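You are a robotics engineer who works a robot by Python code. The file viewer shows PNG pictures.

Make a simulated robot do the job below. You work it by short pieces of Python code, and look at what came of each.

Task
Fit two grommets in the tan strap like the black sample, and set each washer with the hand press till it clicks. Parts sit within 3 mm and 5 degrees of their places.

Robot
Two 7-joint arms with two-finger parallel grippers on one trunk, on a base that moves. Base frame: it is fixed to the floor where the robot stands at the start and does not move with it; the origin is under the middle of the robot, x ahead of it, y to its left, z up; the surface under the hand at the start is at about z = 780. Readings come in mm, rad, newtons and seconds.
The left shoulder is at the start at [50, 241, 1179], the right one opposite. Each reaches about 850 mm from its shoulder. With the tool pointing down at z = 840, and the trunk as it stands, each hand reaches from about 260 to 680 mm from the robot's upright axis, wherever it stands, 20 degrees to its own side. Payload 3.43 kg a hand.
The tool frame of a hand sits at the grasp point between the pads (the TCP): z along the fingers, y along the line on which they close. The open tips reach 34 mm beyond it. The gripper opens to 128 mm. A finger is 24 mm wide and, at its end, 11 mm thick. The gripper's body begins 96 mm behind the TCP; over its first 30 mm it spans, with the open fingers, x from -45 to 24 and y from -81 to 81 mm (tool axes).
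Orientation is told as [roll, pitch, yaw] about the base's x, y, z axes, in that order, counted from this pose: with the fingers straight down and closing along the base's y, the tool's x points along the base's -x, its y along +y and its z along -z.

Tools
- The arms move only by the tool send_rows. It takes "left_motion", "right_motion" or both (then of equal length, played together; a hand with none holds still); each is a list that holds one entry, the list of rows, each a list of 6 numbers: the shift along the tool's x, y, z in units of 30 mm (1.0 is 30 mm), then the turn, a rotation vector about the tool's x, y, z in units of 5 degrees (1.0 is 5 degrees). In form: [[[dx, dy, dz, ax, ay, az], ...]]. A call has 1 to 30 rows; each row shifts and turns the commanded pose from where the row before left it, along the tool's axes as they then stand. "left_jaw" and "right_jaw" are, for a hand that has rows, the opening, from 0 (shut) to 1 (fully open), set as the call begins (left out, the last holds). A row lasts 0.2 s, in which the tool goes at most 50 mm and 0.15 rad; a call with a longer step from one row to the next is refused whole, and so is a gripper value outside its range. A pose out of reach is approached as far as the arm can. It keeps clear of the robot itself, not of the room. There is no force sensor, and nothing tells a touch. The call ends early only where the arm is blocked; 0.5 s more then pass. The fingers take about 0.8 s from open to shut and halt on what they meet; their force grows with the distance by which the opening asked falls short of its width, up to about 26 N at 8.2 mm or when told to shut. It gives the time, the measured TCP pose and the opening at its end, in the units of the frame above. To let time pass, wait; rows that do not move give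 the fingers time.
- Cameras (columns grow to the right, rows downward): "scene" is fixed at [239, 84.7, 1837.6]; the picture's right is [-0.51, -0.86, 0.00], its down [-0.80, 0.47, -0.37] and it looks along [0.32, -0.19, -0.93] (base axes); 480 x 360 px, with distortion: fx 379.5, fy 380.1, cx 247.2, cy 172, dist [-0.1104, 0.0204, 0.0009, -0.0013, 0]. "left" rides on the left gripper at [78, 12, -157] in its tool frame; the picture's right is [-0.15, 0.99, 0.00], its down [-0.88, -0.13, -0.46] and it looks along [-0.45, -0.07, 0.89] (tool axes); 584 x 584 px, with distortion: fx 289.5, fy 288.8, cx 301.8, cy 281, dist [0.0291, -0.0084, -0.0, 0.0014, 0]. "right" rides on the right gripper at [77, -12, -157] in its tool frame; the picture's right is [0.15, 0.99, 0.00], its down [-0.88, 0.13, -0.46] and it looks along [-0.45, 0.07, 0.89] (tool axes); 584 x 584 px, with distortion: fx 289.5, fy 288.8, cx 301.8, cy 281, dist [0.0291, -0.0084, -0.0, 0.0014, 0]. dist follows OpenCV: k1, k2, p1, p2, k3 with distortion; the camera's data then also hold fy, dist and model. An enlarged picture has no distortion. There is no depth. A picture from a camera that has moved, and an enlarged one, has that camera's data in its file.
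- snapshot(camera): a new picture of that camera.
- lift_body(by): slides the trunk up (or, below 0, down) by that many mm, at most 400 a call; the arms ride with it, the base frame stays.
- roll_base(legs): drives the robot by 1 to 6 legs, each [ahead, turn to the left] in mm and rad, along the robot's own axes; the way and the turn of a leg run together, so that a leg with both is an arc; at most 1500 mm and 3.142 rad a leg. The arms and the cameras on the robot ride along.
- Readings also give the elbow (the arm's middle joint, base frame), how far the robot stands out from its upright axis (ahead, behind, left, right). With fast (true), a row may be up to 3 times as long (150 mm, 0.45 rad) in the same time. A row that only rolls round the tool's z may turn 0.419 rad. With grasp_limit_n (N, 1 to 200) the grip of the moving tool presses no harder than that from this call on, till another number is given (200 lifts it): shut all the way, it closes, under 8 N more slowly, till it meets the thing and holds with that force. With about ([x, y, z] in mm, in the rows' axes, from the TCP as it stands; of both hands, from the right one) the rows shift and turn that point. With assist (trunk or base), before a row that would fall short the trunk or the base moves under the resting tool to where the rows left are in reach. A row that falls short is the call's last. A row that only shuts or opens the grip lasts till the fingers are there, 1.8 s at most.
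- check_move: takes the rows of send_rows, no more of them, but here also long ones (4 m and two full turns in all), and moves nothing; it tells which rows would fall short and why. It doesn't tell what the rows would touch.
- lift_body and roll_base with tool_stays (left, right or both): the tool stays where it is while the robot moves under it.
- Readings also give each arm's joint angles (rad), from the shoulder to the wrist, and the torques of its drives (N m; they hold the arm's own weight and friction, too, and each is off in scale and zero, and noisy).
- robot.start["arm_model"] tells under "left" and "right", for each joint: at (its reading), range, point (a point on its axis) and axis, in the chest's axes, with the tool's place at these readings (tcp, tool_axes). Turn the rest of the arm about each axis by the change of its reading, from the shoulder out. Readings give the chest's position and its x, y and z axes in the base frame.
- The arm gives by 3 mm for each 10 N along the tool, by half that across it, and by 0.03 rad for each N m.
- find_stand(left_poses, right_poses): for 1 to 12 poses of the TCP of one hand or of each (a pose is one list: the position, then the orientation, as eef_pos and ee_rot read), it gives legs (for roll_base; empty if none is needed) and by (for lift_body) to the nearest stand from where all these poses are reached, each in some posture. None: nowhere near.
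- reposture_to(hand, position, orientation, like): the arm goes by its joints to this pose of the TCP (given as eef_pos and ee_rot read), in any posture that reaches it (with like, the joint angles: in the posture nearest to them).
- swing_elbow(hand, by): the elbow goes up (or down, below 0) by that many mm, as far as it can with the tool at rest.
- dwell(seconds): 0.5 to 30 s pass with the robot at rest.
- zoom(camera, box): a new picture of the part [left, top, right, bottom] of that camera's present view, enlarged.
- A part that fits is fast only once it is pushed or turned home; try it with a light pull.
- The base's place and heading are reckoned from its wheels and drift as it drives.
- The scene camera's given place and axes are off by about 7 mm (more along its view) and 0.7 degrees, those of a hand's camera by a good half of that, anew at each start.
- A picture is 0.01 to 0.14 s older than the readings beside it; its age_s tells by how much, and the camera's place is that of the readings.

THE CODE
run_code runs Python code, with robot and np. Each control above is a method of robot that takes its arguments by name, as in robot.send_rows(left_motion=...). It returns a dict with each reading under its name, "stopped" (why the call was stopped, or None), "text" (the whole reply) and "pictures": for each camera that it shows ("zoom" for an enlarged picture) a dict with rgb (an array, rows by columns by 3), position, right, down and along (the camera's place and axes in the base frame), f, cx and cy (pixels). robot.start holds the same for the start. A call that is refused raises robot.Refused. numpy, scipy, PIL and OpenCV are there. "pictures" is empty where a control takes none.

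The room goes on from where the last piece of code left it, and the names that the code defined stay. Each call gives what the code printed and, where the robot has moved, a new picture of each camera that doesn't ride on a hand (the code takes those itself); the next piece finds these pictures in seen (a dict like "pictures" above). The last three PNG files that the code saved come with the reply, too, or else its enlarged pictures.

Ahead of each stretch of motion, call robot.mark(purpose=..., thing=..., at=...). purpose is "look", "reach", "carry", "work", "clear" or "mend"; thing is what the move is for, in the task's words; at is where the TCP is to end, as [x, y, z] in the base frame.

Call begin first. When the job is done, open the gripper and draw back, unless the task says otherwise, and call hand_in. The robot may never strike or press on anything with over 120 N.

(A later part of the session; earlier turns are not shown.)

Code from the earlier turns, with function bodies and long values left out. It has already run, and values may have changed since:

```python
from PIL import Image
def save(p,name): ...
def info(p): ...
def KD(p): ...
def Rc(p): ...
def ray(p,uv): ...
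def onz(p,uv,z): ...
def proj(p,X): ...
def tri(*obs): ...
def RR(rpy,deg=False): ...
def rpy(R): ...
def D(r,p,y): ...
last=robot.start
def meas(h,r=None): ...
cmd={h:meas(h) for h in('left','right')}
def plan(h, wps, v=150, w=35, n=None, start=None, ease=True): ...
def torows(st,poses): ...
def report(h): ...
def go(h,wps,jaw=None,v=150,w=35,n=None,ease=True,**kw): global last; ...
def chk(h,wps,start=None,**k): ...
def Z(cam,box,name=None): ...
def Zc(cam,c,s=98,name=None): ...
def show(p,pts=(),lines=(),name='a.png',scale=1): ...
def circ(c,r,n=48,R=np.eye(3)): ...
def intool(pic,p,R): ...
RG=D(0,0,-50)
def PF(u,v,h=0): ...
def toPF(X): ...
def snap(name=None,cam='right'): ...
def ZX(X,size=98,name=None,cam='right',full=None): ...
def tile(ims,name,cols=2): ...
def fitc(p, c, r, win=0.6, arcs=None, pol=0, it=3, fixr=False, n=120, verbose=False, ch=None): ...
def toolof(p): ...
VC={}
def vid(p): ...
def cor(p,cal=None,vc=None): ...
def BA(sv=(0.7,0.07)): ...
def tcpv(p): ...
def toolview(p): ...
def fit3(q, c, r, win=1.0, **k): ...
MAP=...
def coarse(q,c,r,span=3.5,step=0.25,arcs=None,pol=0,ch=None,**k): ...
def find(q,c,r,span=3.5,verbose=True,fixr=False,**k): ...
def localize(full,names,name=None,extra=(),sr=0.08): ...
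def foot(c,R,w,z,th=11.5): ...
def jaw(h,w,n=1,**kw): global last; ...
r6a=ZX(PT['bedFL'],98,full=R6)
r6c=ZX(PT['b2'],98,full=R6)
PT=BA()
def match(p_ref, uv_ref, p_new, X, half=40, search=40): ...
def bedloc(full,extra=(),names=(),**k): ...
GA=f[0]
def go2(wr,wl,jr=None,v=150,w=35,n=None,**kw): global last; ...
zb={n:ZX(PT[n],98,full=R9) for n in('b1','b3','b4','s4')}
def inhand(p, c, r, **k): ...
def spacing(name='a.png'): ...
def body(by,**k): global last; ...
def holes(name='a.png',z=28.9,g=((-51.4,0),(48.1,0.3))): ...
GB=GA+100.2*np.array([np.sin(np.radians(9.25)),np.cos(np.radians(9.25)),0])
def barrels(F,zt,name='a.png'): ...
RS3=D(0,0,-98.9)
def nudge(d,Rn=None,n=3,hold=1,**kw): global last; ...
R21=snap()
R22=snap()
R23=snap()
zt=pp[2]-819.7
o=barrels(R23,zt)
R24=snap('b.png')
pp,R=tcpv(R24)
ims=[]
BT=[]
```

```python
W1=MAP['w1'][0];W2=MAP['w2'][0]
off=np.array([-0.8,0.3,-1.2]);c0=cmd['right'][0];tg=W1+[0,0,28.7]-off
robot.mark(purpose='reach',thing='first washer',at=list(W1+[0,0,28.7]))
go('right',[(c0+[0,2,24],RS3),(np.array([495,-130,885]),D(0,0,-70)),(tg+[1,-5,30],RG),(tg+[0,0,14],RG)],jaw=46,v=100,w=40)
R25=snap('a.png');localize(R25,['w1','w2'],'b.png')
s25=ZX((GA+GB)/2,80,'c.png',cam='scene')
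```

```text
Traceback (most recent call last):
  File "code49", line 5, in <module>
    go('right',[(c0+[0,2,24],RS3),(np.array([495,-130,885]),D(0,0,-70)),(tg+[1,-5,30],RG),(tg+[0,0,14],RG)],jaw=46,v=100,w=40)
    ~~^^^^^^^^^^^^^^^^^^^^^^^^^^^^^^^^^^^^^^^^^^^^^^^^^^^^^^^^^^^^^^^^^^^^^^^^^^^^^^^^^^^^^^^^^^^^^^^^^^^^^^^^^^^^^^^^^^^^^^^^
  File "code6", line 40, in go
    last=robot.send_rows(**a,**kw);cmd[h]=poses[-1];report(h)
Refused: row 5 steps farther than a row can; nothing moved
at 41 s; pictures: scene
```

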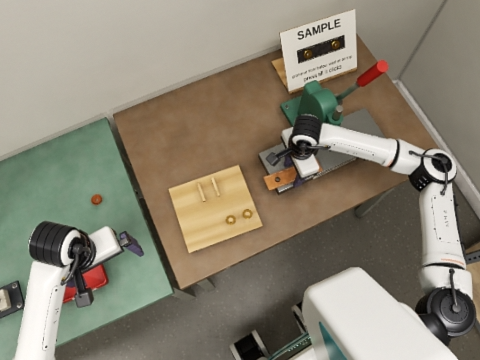

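```python
go('right',[(c0+[0,2,24],RS3),(np.array([495,-130,885]),D(0,0,-70)),(tg+[1,-5,30],RG),(tg+[0,0,14],RG)],jaw=53,v=95,w=27)
R25=snap('a.png');localize(R25,['w1','w2'],'b.png')
s25=ZX((GA+GB)/2,80,'c.png',cam='scene')
```

```text
right t 43.6 pos [481.8 -52.4 845.1] rpy [ -0.     -0.057 -50.134] err [ 0.937  4.379 -1.13 ] [-0.044 -0.037 -0.134] grip 53.2 stopped None
   q [1.426, 0.326, -1.44, 1.515, -1.714, 1.648, -1.094] tau [12.92, 0.97, 6.63, 0.9, 0.06, 0.04, -0.03] elbow [348.0, -323.2, 1056.6] chest [0.0, 0.0, 1101.1]
w1  c [480.737 -56.677 802.33 ] r 7.484 inl 42 / 120
w2  c [488.945  -7.467 802.33 ] r 7.504 inl 85 / 120
view corr [-0.358 -0.098 -0.934  0.004  0.005 -0.01 ] res mm [ 0.001 -0.033 -0.003  0.028]
tcp by picture [483.009 -53.557 842.501] reading [481.8 -52.4 845.1] cmd [480.863 -56.779 846.23 ]
at 44 s; pictures: scene, a.png, b.png, c.png
```

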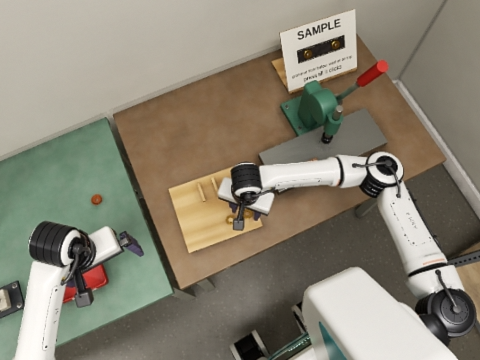

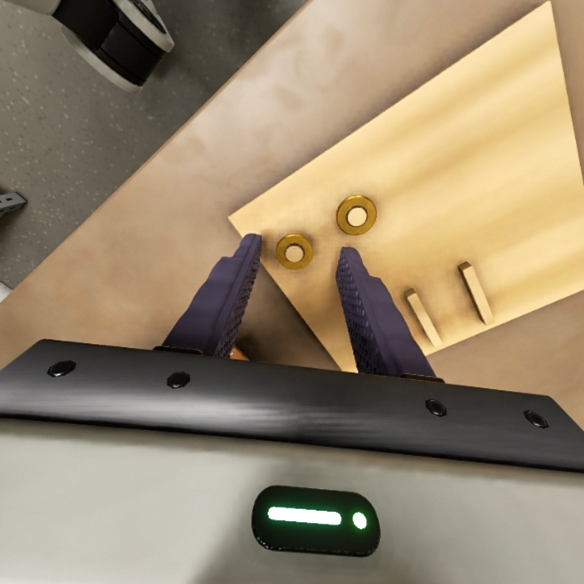

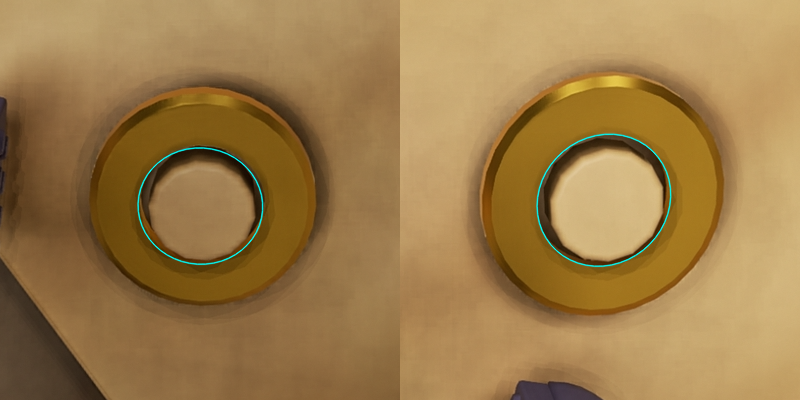

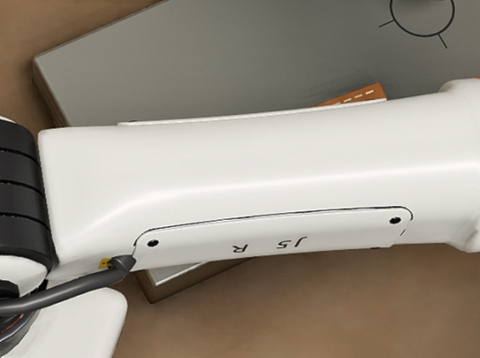

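```python
def boardloc(full,names=(),**k):
    VC.pop(vid(full),None);ex=[]
    for n,uv in(('b1',(303,289)),('b3',(305,289))):
        a=ZX(PT[n],98,full=full)
        try: ex.append((a,match(zb[n],uv,a,PT[n],half=30,search=30),PT[n]))
        except Exception as e: print(n,'no match')
    localize(full,list(names),extra=ex,**k)
MAP['w1']=(W1,7.5,dict(ch=(1,0.3,-1.3)));MAP['w2']=(W2,7.5,dict(ch=(1,0.3,-1.3)))
boardloc(R25,['w1','w2'],name='a.png')
pp,R=tcpv(R25);p=ZX(W1,98,full=R25)
f=find(cor(p),W1-[0,0,1],13.9,span=1.5,ch=(-0.3,-0.2,1.3),arcs=[(-130,50)]);show(cor(p),lines=[circ(*f)],name='b.png');print(R.T@(f[0]-pp),R.T@(W1-pp))
```

```text
match 0.97582453 [9.341 4.617]
b3 no match
w1  c [480.536 -56.122 802.33 ] r 7.289 inl 79 / 120
w2  c [488.934  -7.467 802.33 ] r 7.500 inl 99 / 120
view corr [-1.01   0.014  1.433 -0.006  0.013 -0.002] res mm [ 0.167  0.096 -0.06  -0.017 -0.046 -0.062]
tcp by picture [482.342 -53.465 844.87 ] reading [481.8 -52.4 845.1] cmd [480.863 -56.779 846.23 ]
  c [480.166 -56.81  801.33 ] r 13.729 inl 59 / 60
[-0.976 -3.805 43.545] [-0.66  -3.672 42.544]
at 44 s; pictures: a.png, b.png
```

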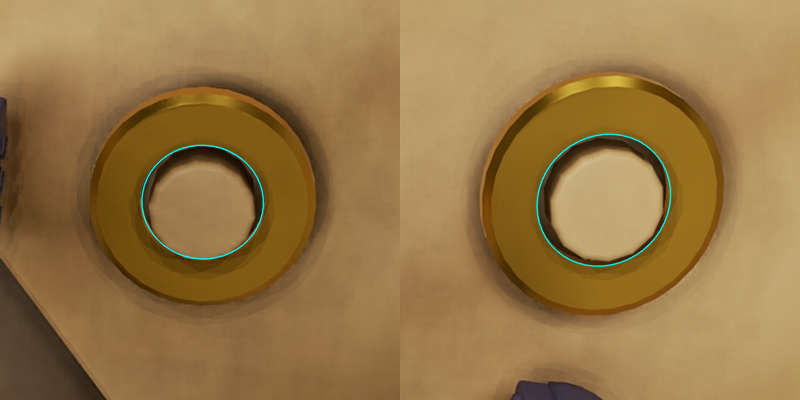

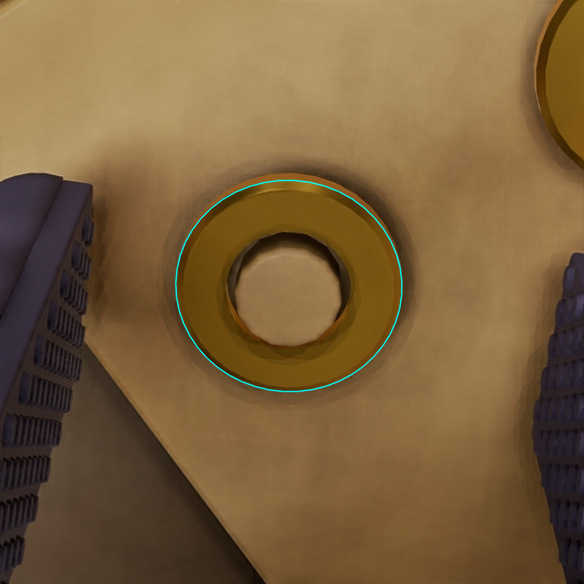

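```python
go('right',[(cmd['right'][0]+R@[-0.8,-3.75,13.7],RG)],jaw=40,n=4)
R26=snap();boardloc(R26,['w2'])
pp,R=tcpv(R26);p=ZX(W1,98,full=R26)
f=find(cor(p),W1-[0,0,1],13.85,span=2,ch=(-0.3,-0.2,1.3),arcs=[(-130,50)],fixr=True);show(cor(p),lines=[circ(*f)],name='a.png');print(R.T@(f[0]-pp),R.T@(W1-pp))
```

```text
right t 45.4 pos [478.9 -57.  830.3] rpy [  0.115  -0.057 -50.134] err [ 0.362  2.848 -2.235] [ 0.03  -0.125 -0.134] grip 44.1 stopped None
   q [1.405, 0.342, -1.452, 1.534, -1.733, 1.627, -1.091] tau [13.15, 0.47, 6.98, 1.18, 0.07, 0.1, -0.09] elbow [347.2, -326.4, 1054.4] chest [0.0, 0.0, 1101.1]
match 0.97600377 [ 1.53  -6.538]
b3 no match
w2  c [487.386  -7.504 802.33 ] r 7.475 inl 104 / 120
view corr [ 0.277 -0.06   1.76  -0.014 -0.002  0.034] res mm [ 0.014 -0.044 -0.013  0.05 ]
tcp by picture [479.06  -57.086 831.825] reading [478.9 -57.  830.3] cmd [478.538 -59.848 832.535]
  c [479.891 -56.707 801.33 ] r 13.850 inl 56 / 60
[-0.144  0.837 30.497] [-0.082  1.116 29.497]
at 45 s; pictures: scene, a.png
```

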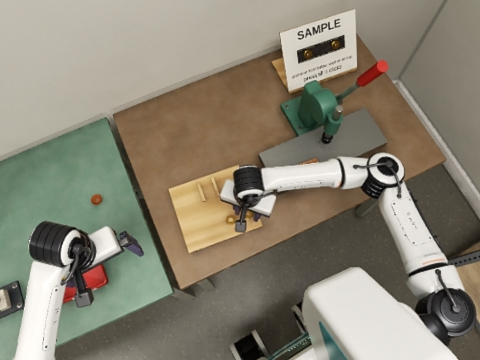

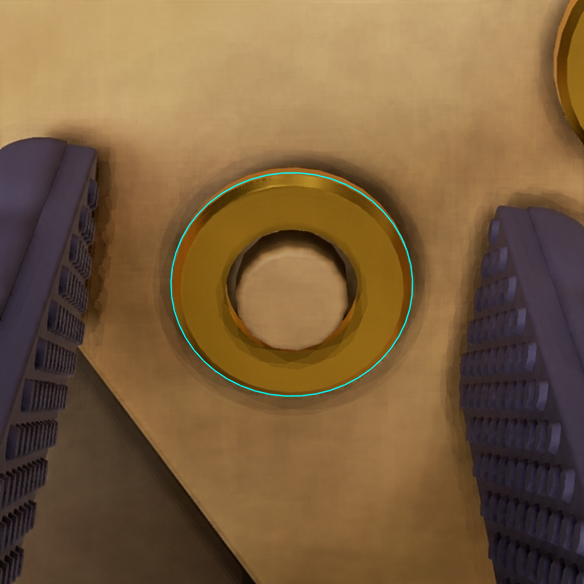

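```python
jaw('right',0,grasp_limit_n=14)
R27=snap();pp,R=tcpv(R27);r27=ZX(pp+R@[0,0,29],98,'a.png',full=R27)
```

```text
right t 46.4 pos [478.9 -57.  830.2] rpy [  0.115  -0.057 -50.134] err [ 0.362  2.848 -2.335] [ 0.03  -0.125 -0.134] grip 26.4 stopped None
   q [1.405, 0.342, -1.452, 1.534, -1.733, 1.627, -1.091] tau [12.93, 0.12, 6.82, 1.01, 0.11, 0.17, -0.06] elbow [346.8, -326.0, 1053.5] chest [0.0, 0.0, 1101.1]
at 46 s; pictures: scene, a.png
```

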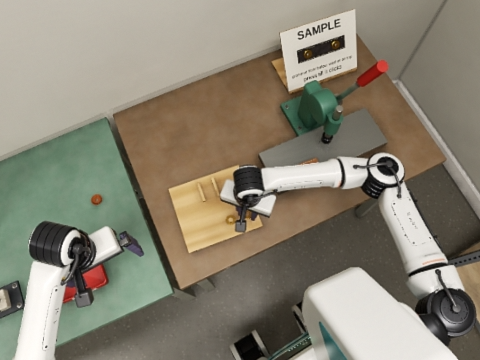

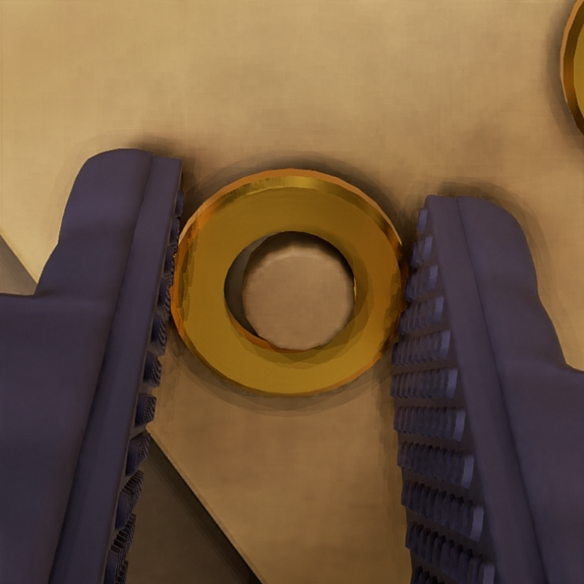

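```python
off=np.array([0.2,2.0,-1.4]);c0=cmd['right'][0];tt=np.array([504.4,-279.3,856.]);tg=tt-off
robot.mark(purpose='carry',thing='first washer',at=[504.4,-279.3,847])
go('right',[(c0+[0,0,14],RG),(c0+[2,-14,42],RG),(np.array([495,-190,884]),RG),(tg+[0,5,16],RG),(tg,RG)],v=90)
R28=snap('b.png');bedloc(R28);pp,R=tcpv(R28);r28=ZX(pp+R@[0,0,29],98,'a.png',full=R28)
```

```text
right t 49.8 pos [ 504.6 -280.1  853.5] rpy [ -0.     -0.057 -50.134] err [ 0.4  1.2 -3.9] [-0.044 -0.037 -0.134] grip 26.3 stopped None
   q [1.41, 0.857, -1.374, 1.592, -1.676, 1.648, -1.548] tau [11.5, 0.97, 7.01, 0.97, 0.01, 0.11, -0.03] elbow [262.7, -462.0, 1069.1] chest [0.1, -0.1, 1101.1]
match 0.99499977 [-24.051  20.766]
match 0.98978686 [-23.74   13.438]
view corr [ 0.098  2.469  0.076  0.012 -0.021  0.156] res mm [-0.039  0.021  0.046 -0.025]
tcp by picture [ 504.986 -278.499  853.653] reading [ 504.6 -280.1  853.5] cmd [ 504.2 -281.3  857.4]
at 50 s; pictures: scene, b.png, a.png
```

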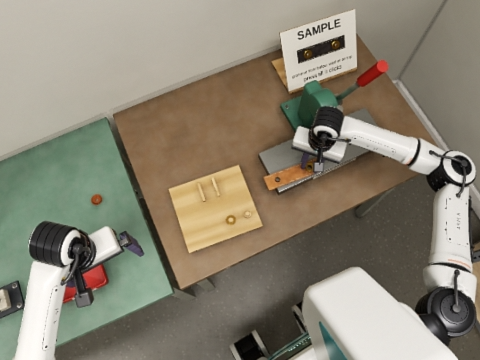

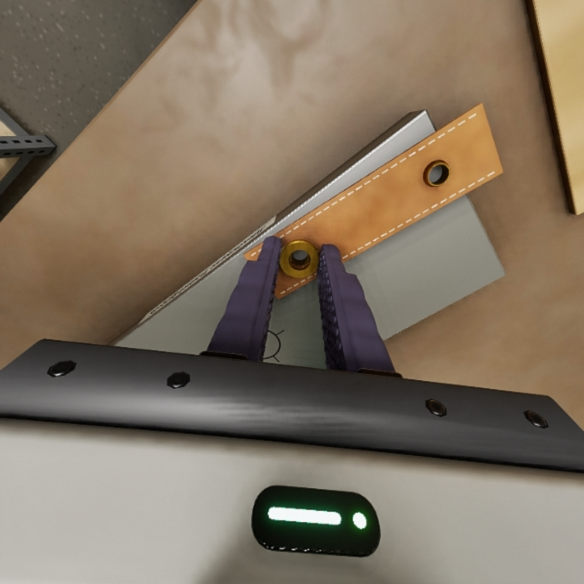

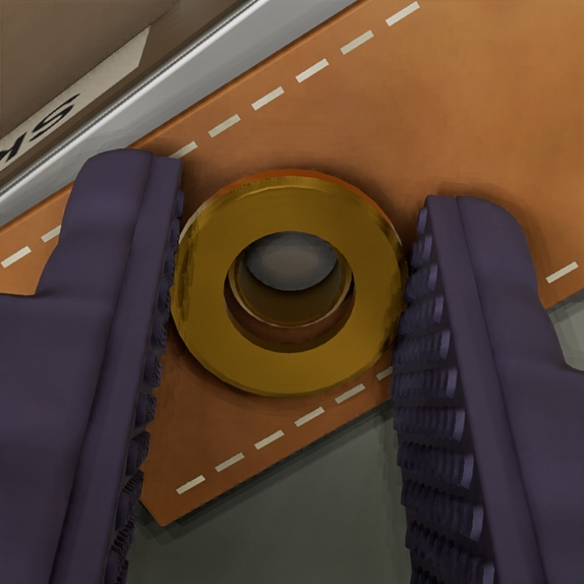

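```python
def wb(F,p,zw=29.2,name='a.png',arcs=[(-85,85)]):
    pp,R=tcpv(F);zt=pp[2]-819.7
    w,rw,q=inhand(p,[-0.2,0,zw],7.5,span=1.5,pol=1)
    b,rb,q=inhand(p,[w[0],w[1],zt],5.95,span=1.5,pol=1,arcs=arcs,fixr=True)
    im=show(q,lines=[circ(w*[-1,1,-1],rw),circ(b*[-1,1,-1],rb)],name=None,scale=3)[426:1326,426:1326]
    Image.fromarray(np.clip(255*(im/255.)**0.6,0,255).astype(np.uint8)).save(name)
    print('washer',w,rw,'barrel',b,'offset',b-w);return b-w
d=wb(R28,r28)
```

```text
c [  0.373  -0.082 -29.2  ] r 7.521 inl 115 / 120
  c [  0.616   0.249 -33.953] r 5.950 inl 45 / 57
washer [-0.373 -0.082 29.2  ] 7.520632350286138 barrel [-0.616  0.249 33.953] offset [-0.243  0.331  4.753]
at 50 s; pictures: a.png
```

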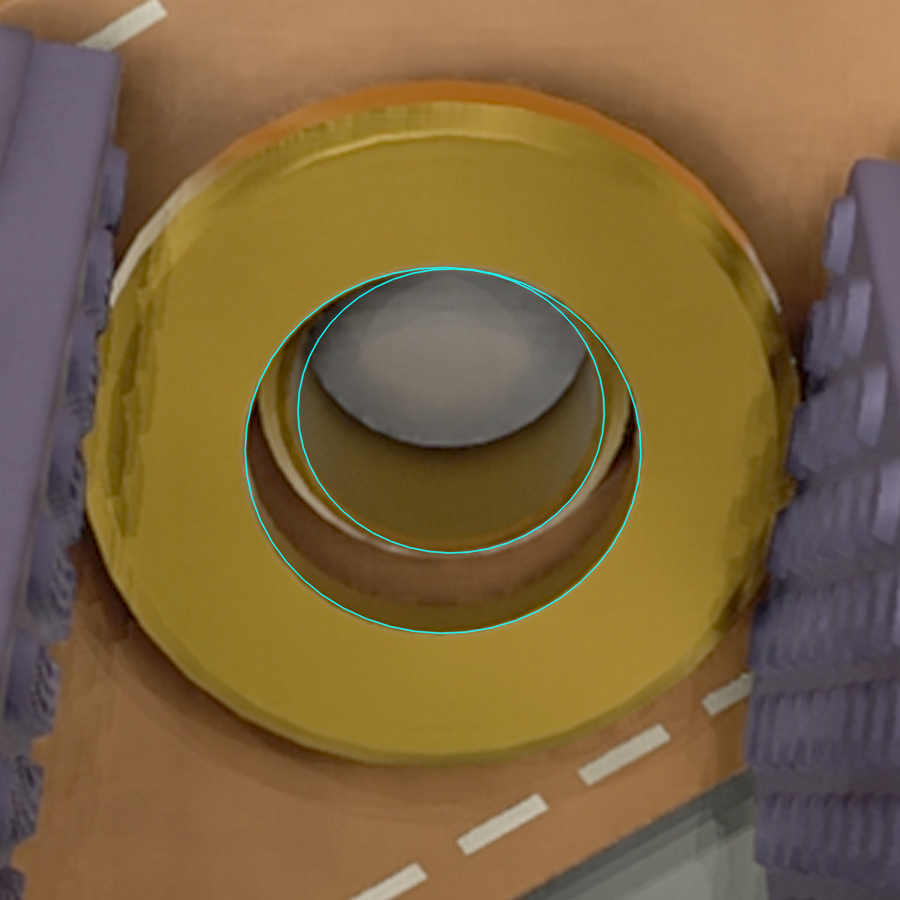

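```python
nudge(R@[0.15,0.2,3.3],hold=0)
R29=snap();bedloc(R29);pp,R=tcpv(R29);r29=ZX(pp+R@[0,0,29],98,full=R29);d=wb(R29,r29)
```

```text
right t 50.6 pos [ 505.4 -280.9  853.2] rpy [  0.115  -0.057 -50.134] err [ 1.137  0.161 -0.9  ] [ 0.03  -0.125 -0.134] grip 26.3 stopped None
   q [1.408, 0.855, -1.375, 1.588, -1.679, 1.644, -1.548] tau [11.43, 0.82, 6.69, 0.96, 0.01, 0.04, 0.01] elbow [268.0, -462.2, 1068.5] chest [0.0, 0.0, 1101.1]
match 0.9934594 [-15.478  12.708]
match 0.9924604 [-13.974  11.101]
view corr [ 0.261  1.77  -0.665  0.009 -0.014  0.109] res mm [-0.031  0.024  0.037 -0.029]
tcp by picture [ 506.071 -278.172  852.315] reading [ 505.4 -280.9  853.2] cmd [ 504.263 -281.061  854.1  ]
  c [  0.386  -0.091 -29.2  ] r 7.521 inl 117 / 120
  c [  0.012  -1.543 -32.615] r 5.950 inl 41 / 57
washer [-0.386 -0.091 29.2  ] 7.52126137041575 barrel [-0.012 -1.543 32.615] offset [ 0.374 -1.452  3.415]
at 51 s; pictures: scene, a.png
```

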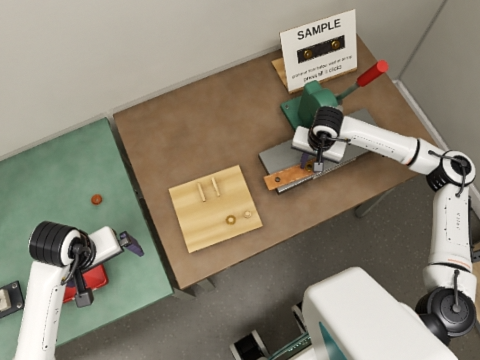

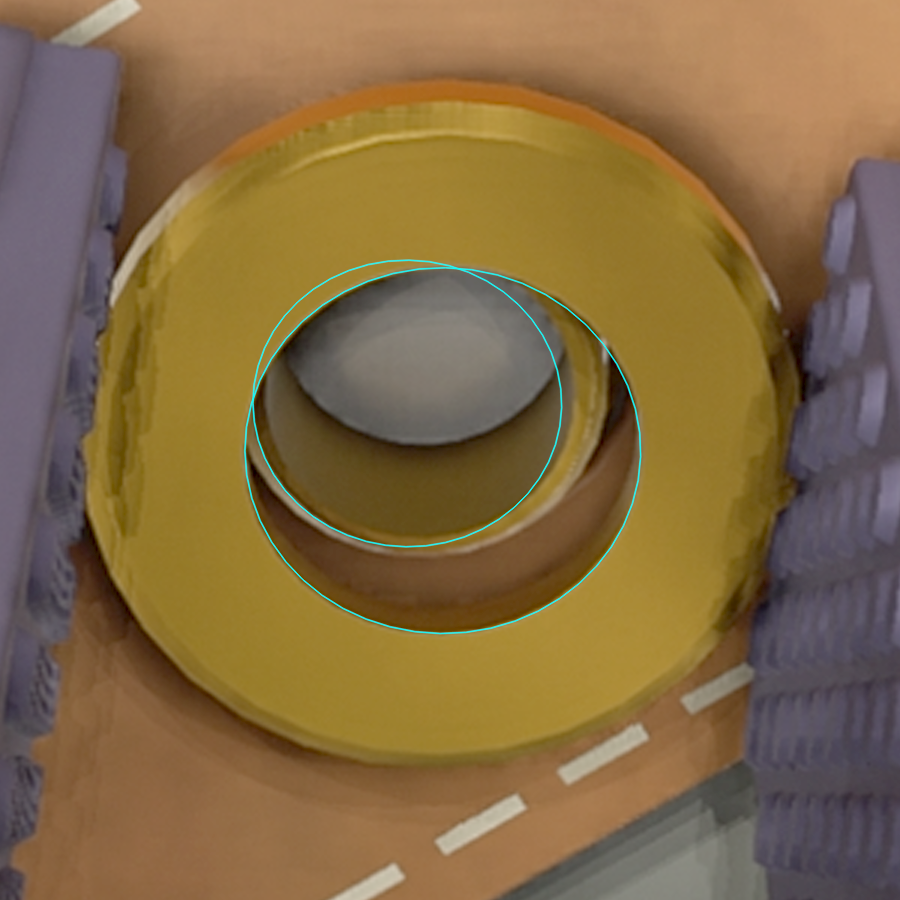

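```python
def wb(F,p,zw=29.2,name='a.png',arcs=[(-55,55)],zt=None):
    pp,R=tcpv(F);zt=zt or pp[2]-819.7
    w,rw,q=inhand(p,[-0.2,0,zw],7.5,span=1.5,pol=1)
    b,rb,q=inhand(p,[w[0],w[1],zt+9.5],5.95,span=2,ch=(0.3,0,-1.3),arcs=arcs,fixr=True);bt=b-[0,0,9.5]
    im=show(q,lines=[circ(w*[-1,1,-1],rw),circ(b*[-1,1,-1],rb),circ(bt*[-1,1,-1],rb)],name=None,scale=3)[426:1326,426:1326]
    if name:Image.fromarray(np.clip(255*(im/255.)**0.6,0,255).astype(np.uint8)).save(name)
    print('washer',w,rw,'barrel',bt,'offset',bt-w);return bt-w
wb(R28,r28,name=None);d=wb(R29,r29,name='b.png')
nudge(R@[d[0],d[1],0.3],hold=0)
R30=snap();bedloc(R30);pp,R=tcpv(R30);r30=ZX(pp+R@[0,0,29],98,full=R30);d=wb(R30,r30)
```

```text
c [  0.373  -0.082 -29.2  ] r 7.521 inl 115 / 120
  c [  0.103  -0.056 -43.453] r 5.950 inl 38 / 37
washer [-0.373 -0.082 29.2  ] 7.520632350286138 barrel [-0.103 -0.056 33.953] offset [0.271 0.026 4.753]
  c [  0.386  -0.091 -29.2  ] r 7.521 inl 117 / 120
  c [ -0.425  -1.068 -42.115] r 5.950 inl 38 / 37
washer [-0.386 -0.091 29.2  ] 7.52126137041575 barrel [ 0.425 -1.068 32.615] offset [ 0.811 -0.978  3.415]
right t 51.2 pos [ 502.1 -280.3  850.7] rpy [  0.115  -0.057 -50.134] err [-0.894  0.768 -3.096] [ 0.03  -0.125 -0.134] grip 26.3 stopped None
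   q [1.405, 0.859, -1.375, 1.599, -1.679, 1.642, -1.543] tau [11.41, 1.77, 6.72, 1.11, 0.1, 0.08, -0.04] elbow [264.4, -462.8, 1068.4] chest [0.0, 0.0, 1101.1]
match 0.993408 [-5.839 -4.788]
match 0.98969615 [-5.084  2.345]
view corr [ 1.014  0.447 -1.043  0.001 -0.021  0.139] res mm [-0.037  0.032  0.043 -0.033]
tcp by picture [ 504.077 -277.892  851.083] reading [ 502.1 -280.3  850.7] cmd [ 502.994 -281.068  853.796]
  c [  0.394  -0.112 -29.2  ] r 7.521 inl 108 / 120
  c [  1.266   0.181 -40.883] r 5.950 inl 38 / 37
washer [-0.394 -0.112 29.2  ] 7.521047125263956 barrel [-1.266  0.181 31.383] offset [-0.872  0.293  2.183]
at 51 s; pictures: scene, b.png, a.png
```

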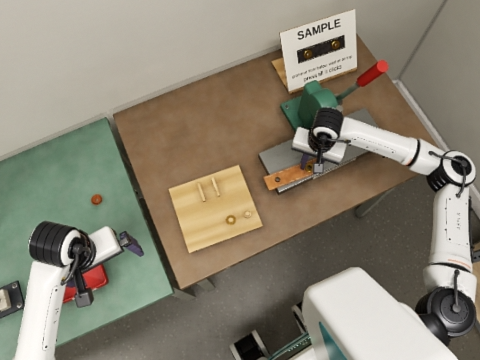

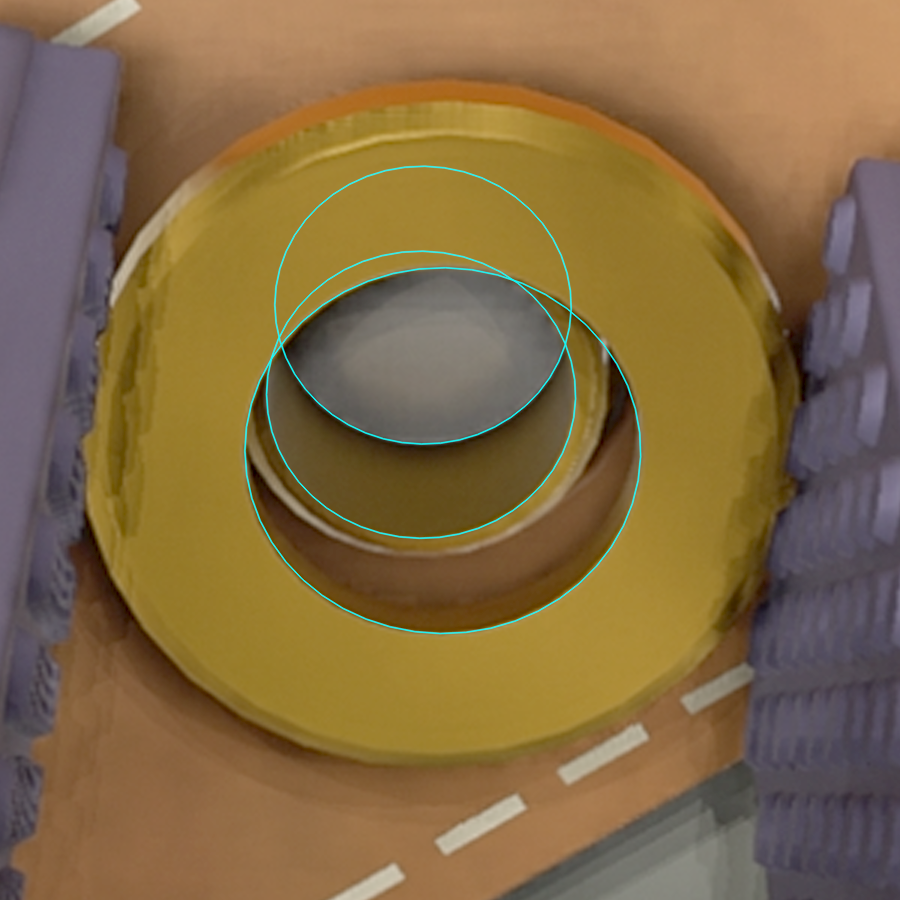

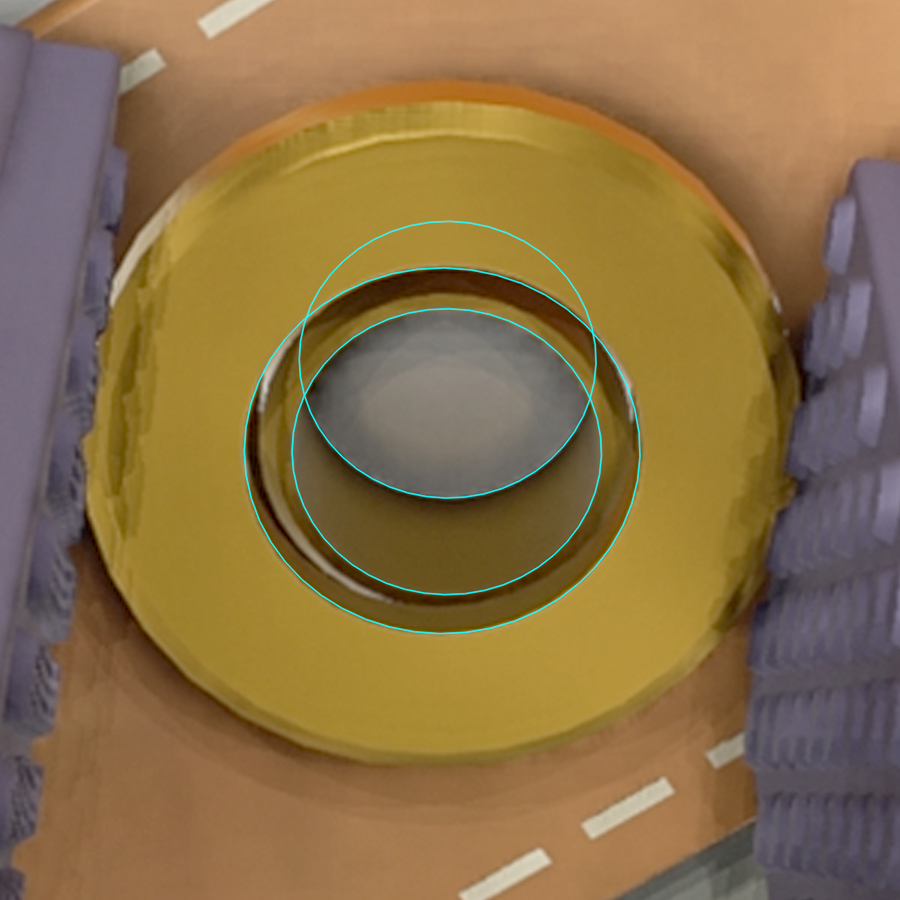

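```python
nudge(R@[-0.3,0.1,2.2],hold=0)
R31=snap();bedloc(R31);pp,R=tcpv(R31);r31=ZX(pp+R@[0,0,29],98,full=R31);d=wb(R31,r31)
```

```text
right t 52.1 pos [ 504.3 -280.3  850. ] rpy [  0.115  -0.057 -50.134] err [ 1.033  0.934 -1.597] [ 0.03  -0.125 -0.134] grip 26.3 stopped None
   q [1.403, 0.855, -1.377, 1.592, -1.682, 1.637, -1.545] tau [11.51, 0.75, 6.71, 0.51, 0.05, 0.07, -0.01] elbow [265.9, -460.7, 1069.7] chest [0.0, 0.0, 1101.1]
match 0.9944241 [-4.927  7.833]
match 0.9884093 [-5.021  6.523]
view corr [-0.145  0.741 -0.371  0.004 -0.009  0.065] res mm [-0.027  0.016  0.029 -0.02 ]
tcp by picture [ 505.183 -277.598  849.082] reading [ 504.3 -280.3  850. ] cmd [ 503.267 -281.234  851.597]
  c [  0.383  -0.088 -29.2  ] r 7.517 inl 119 / 120
  c [  0.108  -0.237 -38.882] r 5.950 inl 38 / 37
washer [-0.383 -0.088 29.2  ] 7.516849429165942 barrel [-0.108 -0.237 29.382] offset [ 0.275 -0.148  0.182]
at 52 s; pictures: scene, a.png
```

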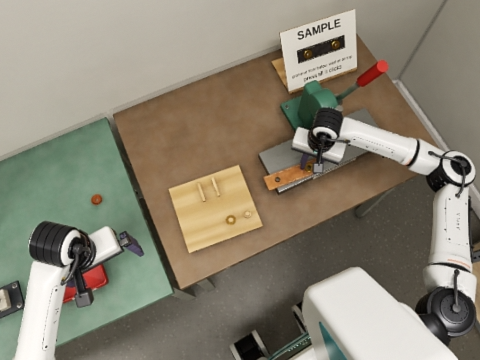

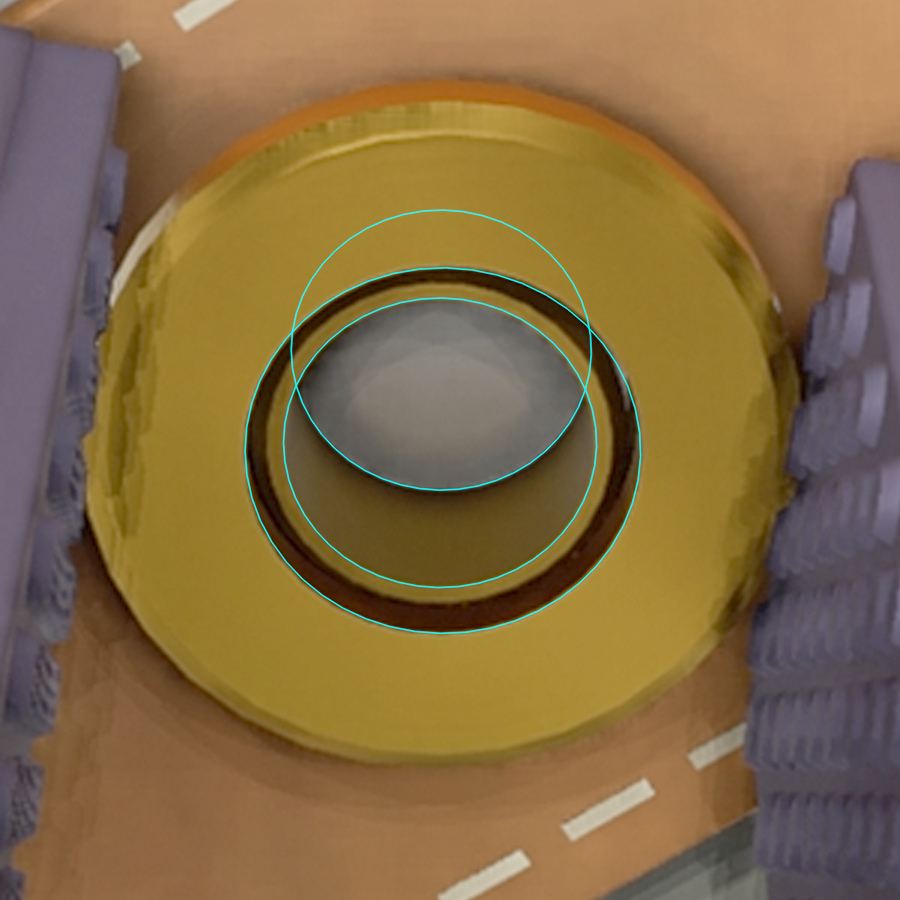

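```python
robot.mark(purpose='clear',thing='first washer',at=list(pp))
jaw('right',42)
R32=snap();bedloc(R32);pp,R=tcpv(R32);r32=ZX(pp+R@[0,0,29],98,full=R32);d=wb(R32,r32,zw=30.5)
```

```text
right t 52.9 pos [ 504.2 -280.3  849.9] rpy [  0.115  -0.057 -50.134] err [ 0.933  0.934 -1.697] [ 0.03  -0.125 -0.134] grip 42.4 stopped None
   q [1.403, 0.855, -1.377, 1.592, -1.682, 1.637, -1.545] tau [11.85, 1.36, 7.07, 0.87, 0.09, 0.12, -0.09] elbow [265.9, -460.7, 1069.7] chest [0.0, 0.0, 1101.1]
match 0.99405986 [-5.3    7.913]
match 0.9883043 [-5.344  6.64 ]
view corr [-0.124  0.773 -0.382  0.005 -0.01   0.067] res mm [-0.027  0.017  0.03  -0.02 ]
tcp by picture [ 505.179 -277.577  848.965] reading [ 504.2 -280.3  849.9] cmd [ 503.267 -281.234  851.597]
  c [  0.442  -0.247 -30.5  ] r 7.538 inl 116 / 120
  c [  0.153  -0.229 -38.765] r 5.950 inl 38 / 37
washer [-0.442 -0.247 30.5  ] 7.538195482475357 barrel [-0.153 -0.229 29.265] offset [ 0.29   0.018 -1.235]
at 53 s; pictures: scene, a.png
```

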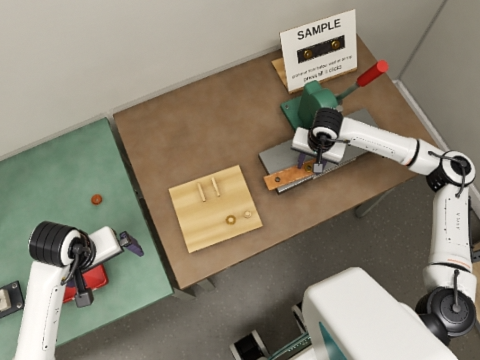

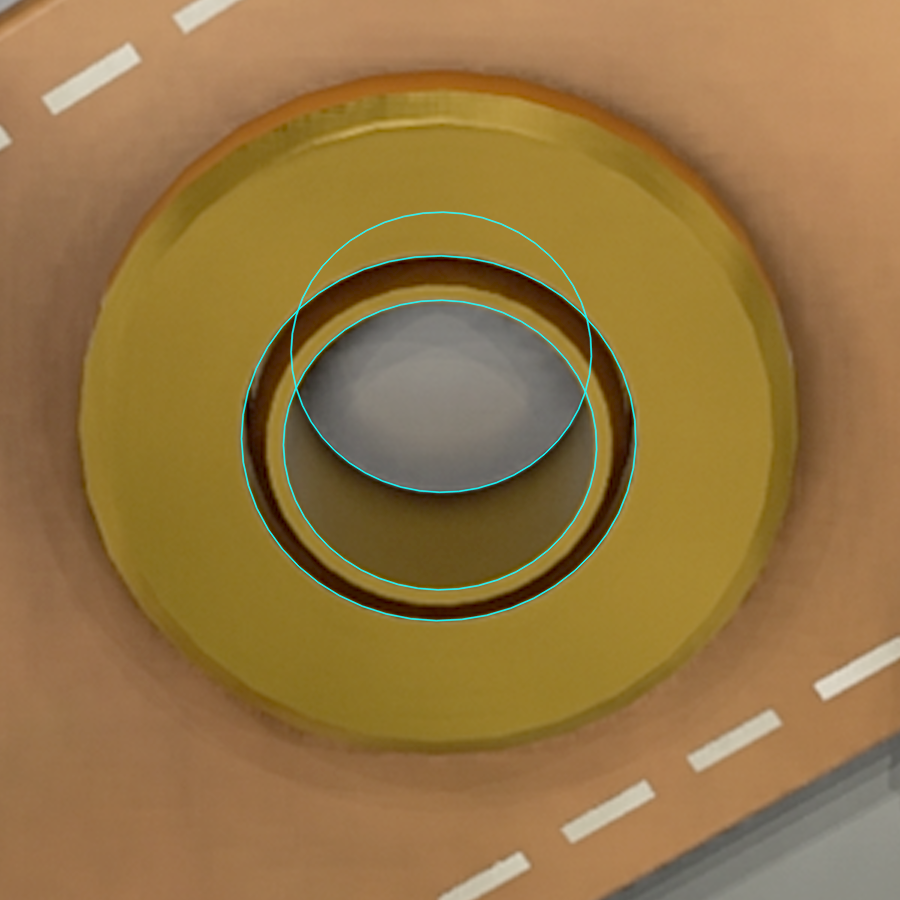

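```python
off=np.array([1.2,3.0,-1.4]);c0=cmd['right'][0];tg=W2+[0,0,28.9]-off
robot.mark(purpose='reach',thing='second washer',at=list(W2+[0,0,28.9]))
go('right',[(c0+[0,2,20],RG),(np.array([497,-140,882]),RG),(tg+[0,-6,30],RG),(tg+[0,0,13],RG)],v=110)
R33=snap('b.png');boardloc(R33,['w2'])
pp,R=tcpv(R33);p=ZX(W2,98,full=R33)
f=find(cor(p),W2-[0,0,1],13.85,span=2,ch=(-0.3,-0.2,1.3),arcs=[(-130,50)],fixr=True);show(cor(p),lines=[circ(*f)],name='a.png');print(R.T@(f[0]-pp),R.T@(W2-pp))
```

```text
right t 56.2 pos [486.9 -10.3 842.5] rpy [  0.     -0.115 -50.134] err [-0.185  0.254 -3.13 ] [-0.088 -0.074 -0.134] grip 42.4 stopped None
   q [1.424, 0.188, -1.438, 1.391, -1.733, 1.649, -1.08] tau [13.0, 0.43, 6.66, 1.2, 0.05, 0.0, -0.07] elbow [358.4, -281.5, 1058.7] chest [0.0, 0.0, 1101.1]
match 0.9867578 [-1.277  1.027]
match 0.96758157 [-1.854 -4.29 ]
w2  c [488.136  -7.601 802.33 ] r 7.557 inl 107 / 120
view corr [ 0.303  0.127  0.036  0.01  -0.004 -0.122] res mm [-0.03  -0.063 -0.012  0.009  0.034  0.036]
tcp by picture [487.187  -9.713 843.03 ] reading [486.9 -10.3 842.5] cmd [487.085 -10.554 845.63 ]
  c [488.301  -7.556 801.33 ] r 13.850 inl 55 / 60
[ 1.104  2.255 41.695] [ 1.112  2.244 40.695]
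at 56 s; pictures: scene, b.png, a.png
```

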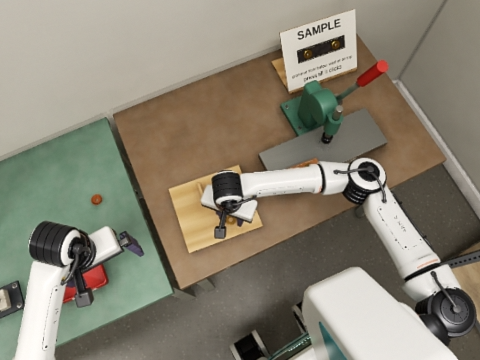

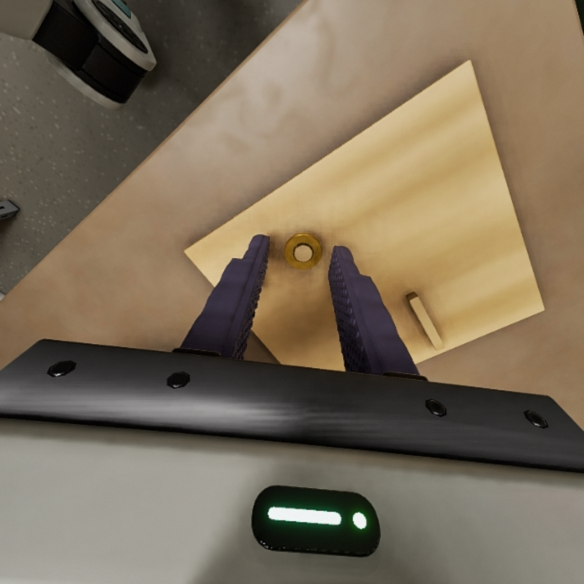

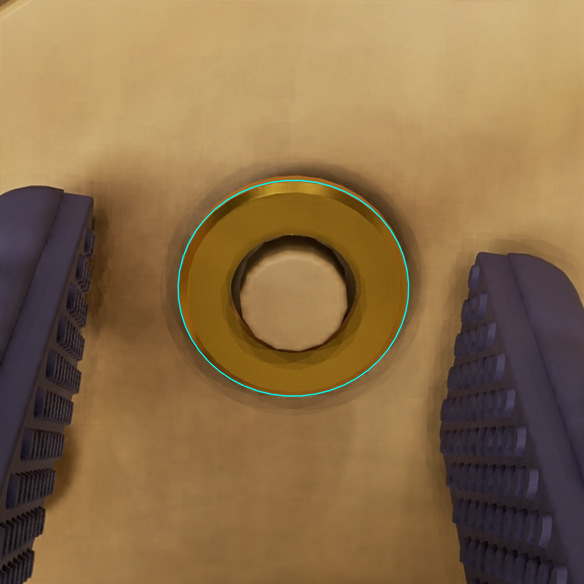

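```python
go('right',[(cmd['right'][0]+R@[1.3,1.7,12.4],RG)],n=4)
R34=snap();boardloc(R34,['w2'])
pp,R=tcpv(R34);p=ZX(W2,98,full=R34)
f=find(cor(p),W2-[0,0,1],13.85,span=2,ch=(-0.3,-0.2,1.3),arcs=[(-130,50)],fixr=True);show(cor(p),lines=[circ(*f)],name='a.png');e=R.T@(f[0]-pp);print(e)
if abs(e[1])<1.2 and abs(e[0])<3 and 29<e[2]<31:
    jaw('right',0,grasp_limit_n=14)
    R35=snap();pp,R=tcpv(R35);r35=ZX(pp+R@[0,0,29],98,'b.png',full=R35)
```

```text
right t 57.5 pos [488.7  -5.8 831.5] rpy [  0.115  -0.057 -50.134] err [ 1.116  2.707 -1.724] [ 0.03  -0.125 -0.134] grip 42.4 stopped None
   q [1.41, 0.18, -1.449, 1.375, -1.747, 1.63, -1.086] tau [13.11, -0.3, 6.43, 0.74, -0.03, 0.06, -0.01] elbow [353.7, -276.5, 1053.5] chest [0.0, 0.0, 1101.1]
match 0.9872057 [ -0.428 -19.531]
match 0.9675007 [-10.991 -21.117]
w2  c [485.994  -6.096 802.33 ] r 7.466 inl 105 / 120
view corr [ 1.69  -0.816  2.102 -0.001 -0.014 -0.043] res mm [-0.035 -0.045 -0.003  0.022  0.029  0.022]
tcp by picture [488.294  -6.951 832.499] reading [488.7  -5.8 831.5] cmd [487.584  -8.507 833.224]
  c [488.272  -7.556 801.33 ] r 13.850 inl 50 / 60
[-0.415 -0.428 31.169]
at 57 s; pictures: scene, a.png
```

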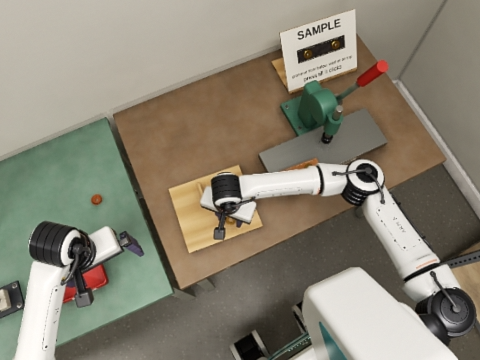

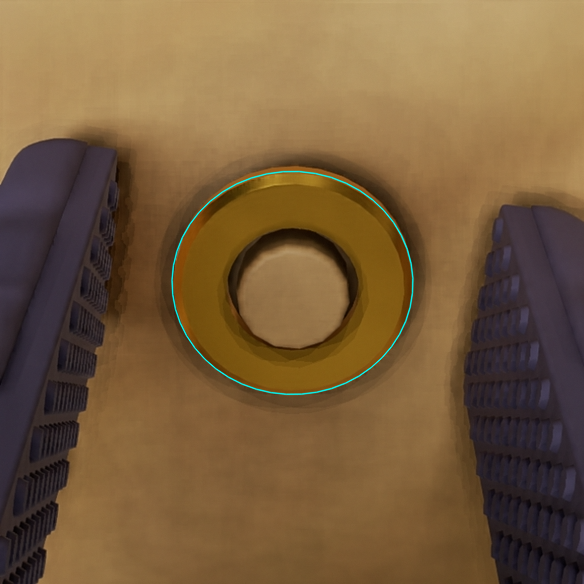

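```python
jaw('right',0,grasp_limit_n=14)
R35=snap();pp,R=tcpv(R35);r35=ZX(pp+R@[0,0,29],98,'b.png',full=R35)
```

```text
right t 58.7 pos [488.5  -6.1 831.2] rpy [  0.115  -0.057 -50.134] err [ 0.916  2.407 -2.024] [ 0.03  -0.125 -0.134] grip 26.5 stopped None
   q [1.408, 0.18, -1.45, 1.377, -1.747, 1.628, -1.086] tau [13.57, 0.36, 6.51, 1.18, 0.08, 0.05, -0.03] elbow [353.7, -276.5, 1053.5] chest [0.0, 0.0, 1101.1]
at 59 s; pictures: scene, b.png
```

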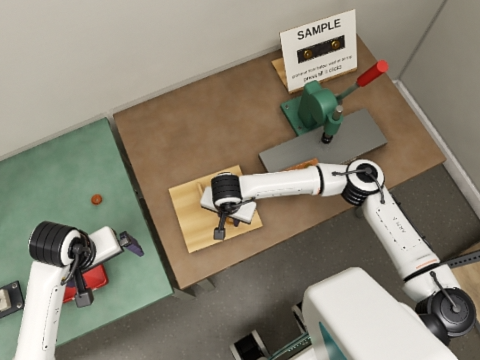

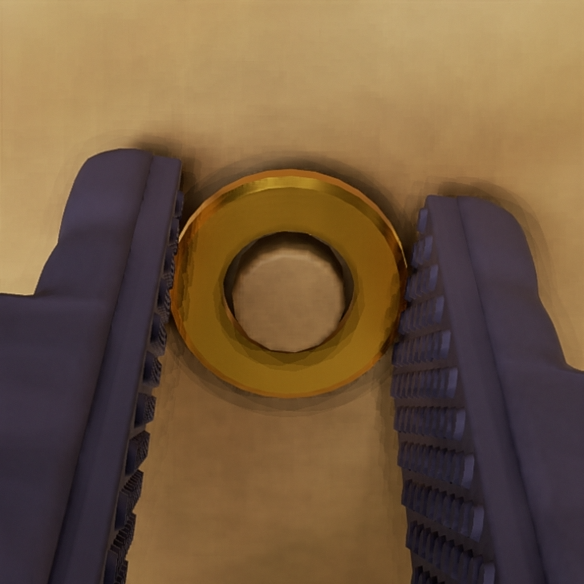

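```python
def go_slowend(wps,end,ne=4,jaw=None,v=100,w=30,**kw):
    global last
    rows,poses=plan('right',wps,v,w);r2,p2=plan('right',[end],n=ne,start=poses[-1],ease=False)
    a={} if jaw is None else {'right_jaw':jaw/128}
    last=robot.send_rows(right_motion=[rows+r2],**a,**kw);cmd['right']=p2[-1];report('right')
    if last['stopped']:print(last['text'])
c0=cmd['right'][0];tg=np.array([519.4,-182.2,859.0])
robot.mark(purpose='carry',thing='second washer',at=[520.5,-180,850])
go_slowend([(c0+[0,0,14],RG),(c0+[3,-14,40],RG),(np.array([512,-120,884]),RG),(tg+[0,3,20],RG),(tg+[0,0,9],RG)],(tg,RG),ne=3,v=95)
R36=snap('b.png');bedloc(R36);pp,R=tcpv(R36);r36=ZX(pp+R@[0,0,29],98,full=R36);d=wb(R36,r36,zw=29.7)
```

```text
right t 62.1 pos [ 519.5 -179.8  857.9] rpy [  0.115  -0.057 -50.134] err [ 0.1  2.4 -1.1] [ 0.03  -0.125 -0.134] grip 26.5 stopped None
   q [1.435, 0.6, -1.391, 1.506, -1.693, 1.665, -1.377] tau [13.02, 1.19, 6.98, 1.01, 0.1, 0.04, -0.09] elbow [316.0, -397.1, 1069.5] chest [0.0, 0.0, 1101.1]
match 0.919087 [-2.243 -5.221]
match 0.5353098 [7.028 2.947]
view corr [ 0.931 -0.711 -2.527 -0.004 -0.005 -0.085] res mm [ 0.059 -0.018 -0.058  0.02 ]
tcp by picture [ 519.842 -180.37   855.683] reading [ 519.5 -179.8  857.9] cmd [ 519.4 -182.2  859. ]
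  c [  0.618  -0.168 -29.7  ] r 7.546 inl 118 / 120
  c [  0.825  -0.127 -45.483] r 5.950 inl 38 / 37
washer [-0.618 -0.168 29.7  ] 7.545893920289201 barrel [-0.825 -0.127 35.983] offset [-0.207  0.042  6.283]
at 62 s; pictures: scene, b.png, a.png
```

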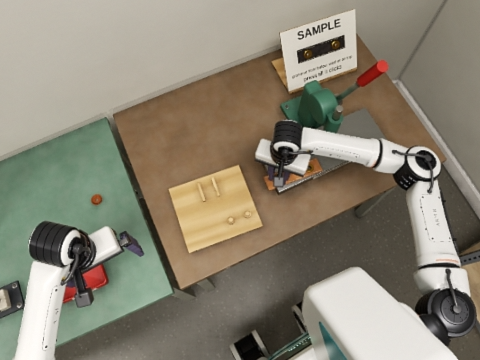

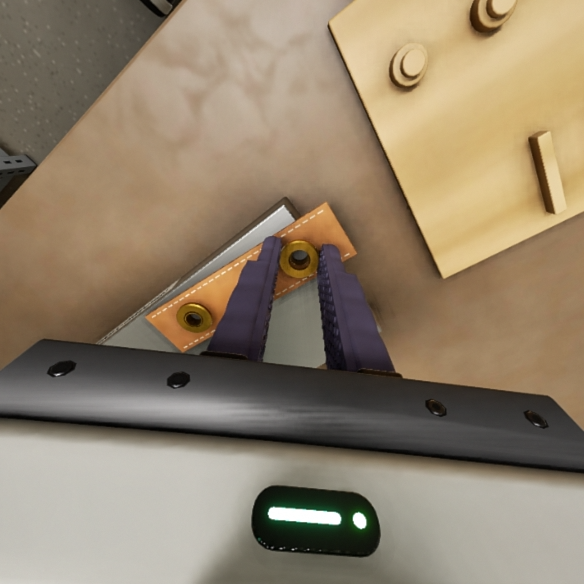

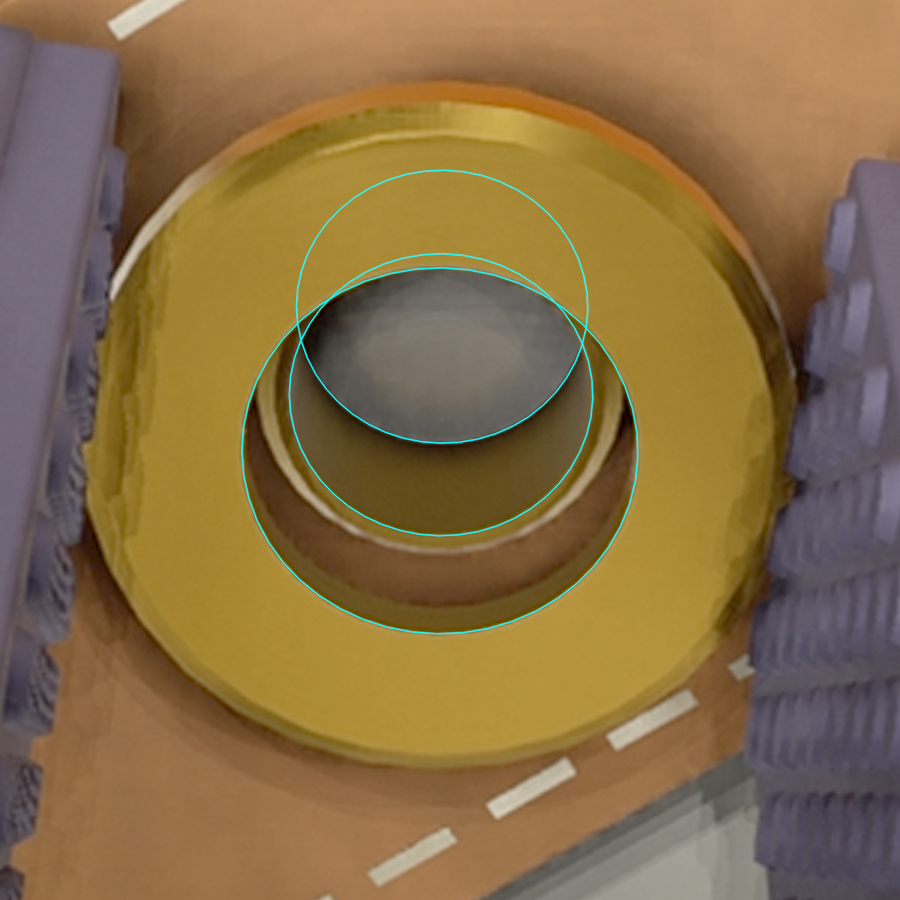

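```python
pp32,R32_=tcpv(R32);BA_=pp32+R32_@[-0.153,-0.229,29.265];print(BA_)
MAP['bA']=(BA_,5.95,dict(ch=(1,0.3,-1.3),span=2))
def loc2(full,name=None):
    VC.pop(vid(full),None);ex=[]
    for n,ref,uv in(('bedFL',r6a,(299,322)),('b2',r6c,(517,297)),('b1',zb['b1'],(303,289))):
        a=ZX(PT[n],98,full=full)
        try: ex.append((a,match(ref,uv,a,PT[n],half=30,search=30),PT[n]))
        except Exception as e: print(n,'no match')
    localize(full,['bA'],name=name,extra=ex)
loc2(R36,'b.png');d=wb(R36,r36,zw=29.3)
```

```text
[ 505.182 -277.89   819.7  ]
match 0.9239186 [-2.192 -5.243]
match 0.97493726 [-3.062  1.251]
match 0.6645672 [ 0.957 -1.503]
bA  c [ 504.393 -279.487  819.7  ] r 5.967 inl 121 / 120
view corr [ 0.414 -2.003 -0.475  0.477  0.014  0.213] res mm [ 0.514 -0.098 -0.004  0.282 -0.019  0.106 -0.103 -0.126]
tcp by picture [ 519.54  -180.036  857.286] reading [ 519.5 -179.8  857.9] cmd [ 519.4 -182.2  859. ]
  c [  0.451  -0.19  -29.3  ] r 7.529 inl 118 / 120
  c [  1.5    -0.053 -47.086] r 5.950 inl 38 / 37
washer [-0.451 -0.19  29.3  ] 7.529120567265256 barrel [-1.5   -0.053 37.586] offset [-1.05   0.138  8.286]
at 62 s; pictures: b.png, a.png
```

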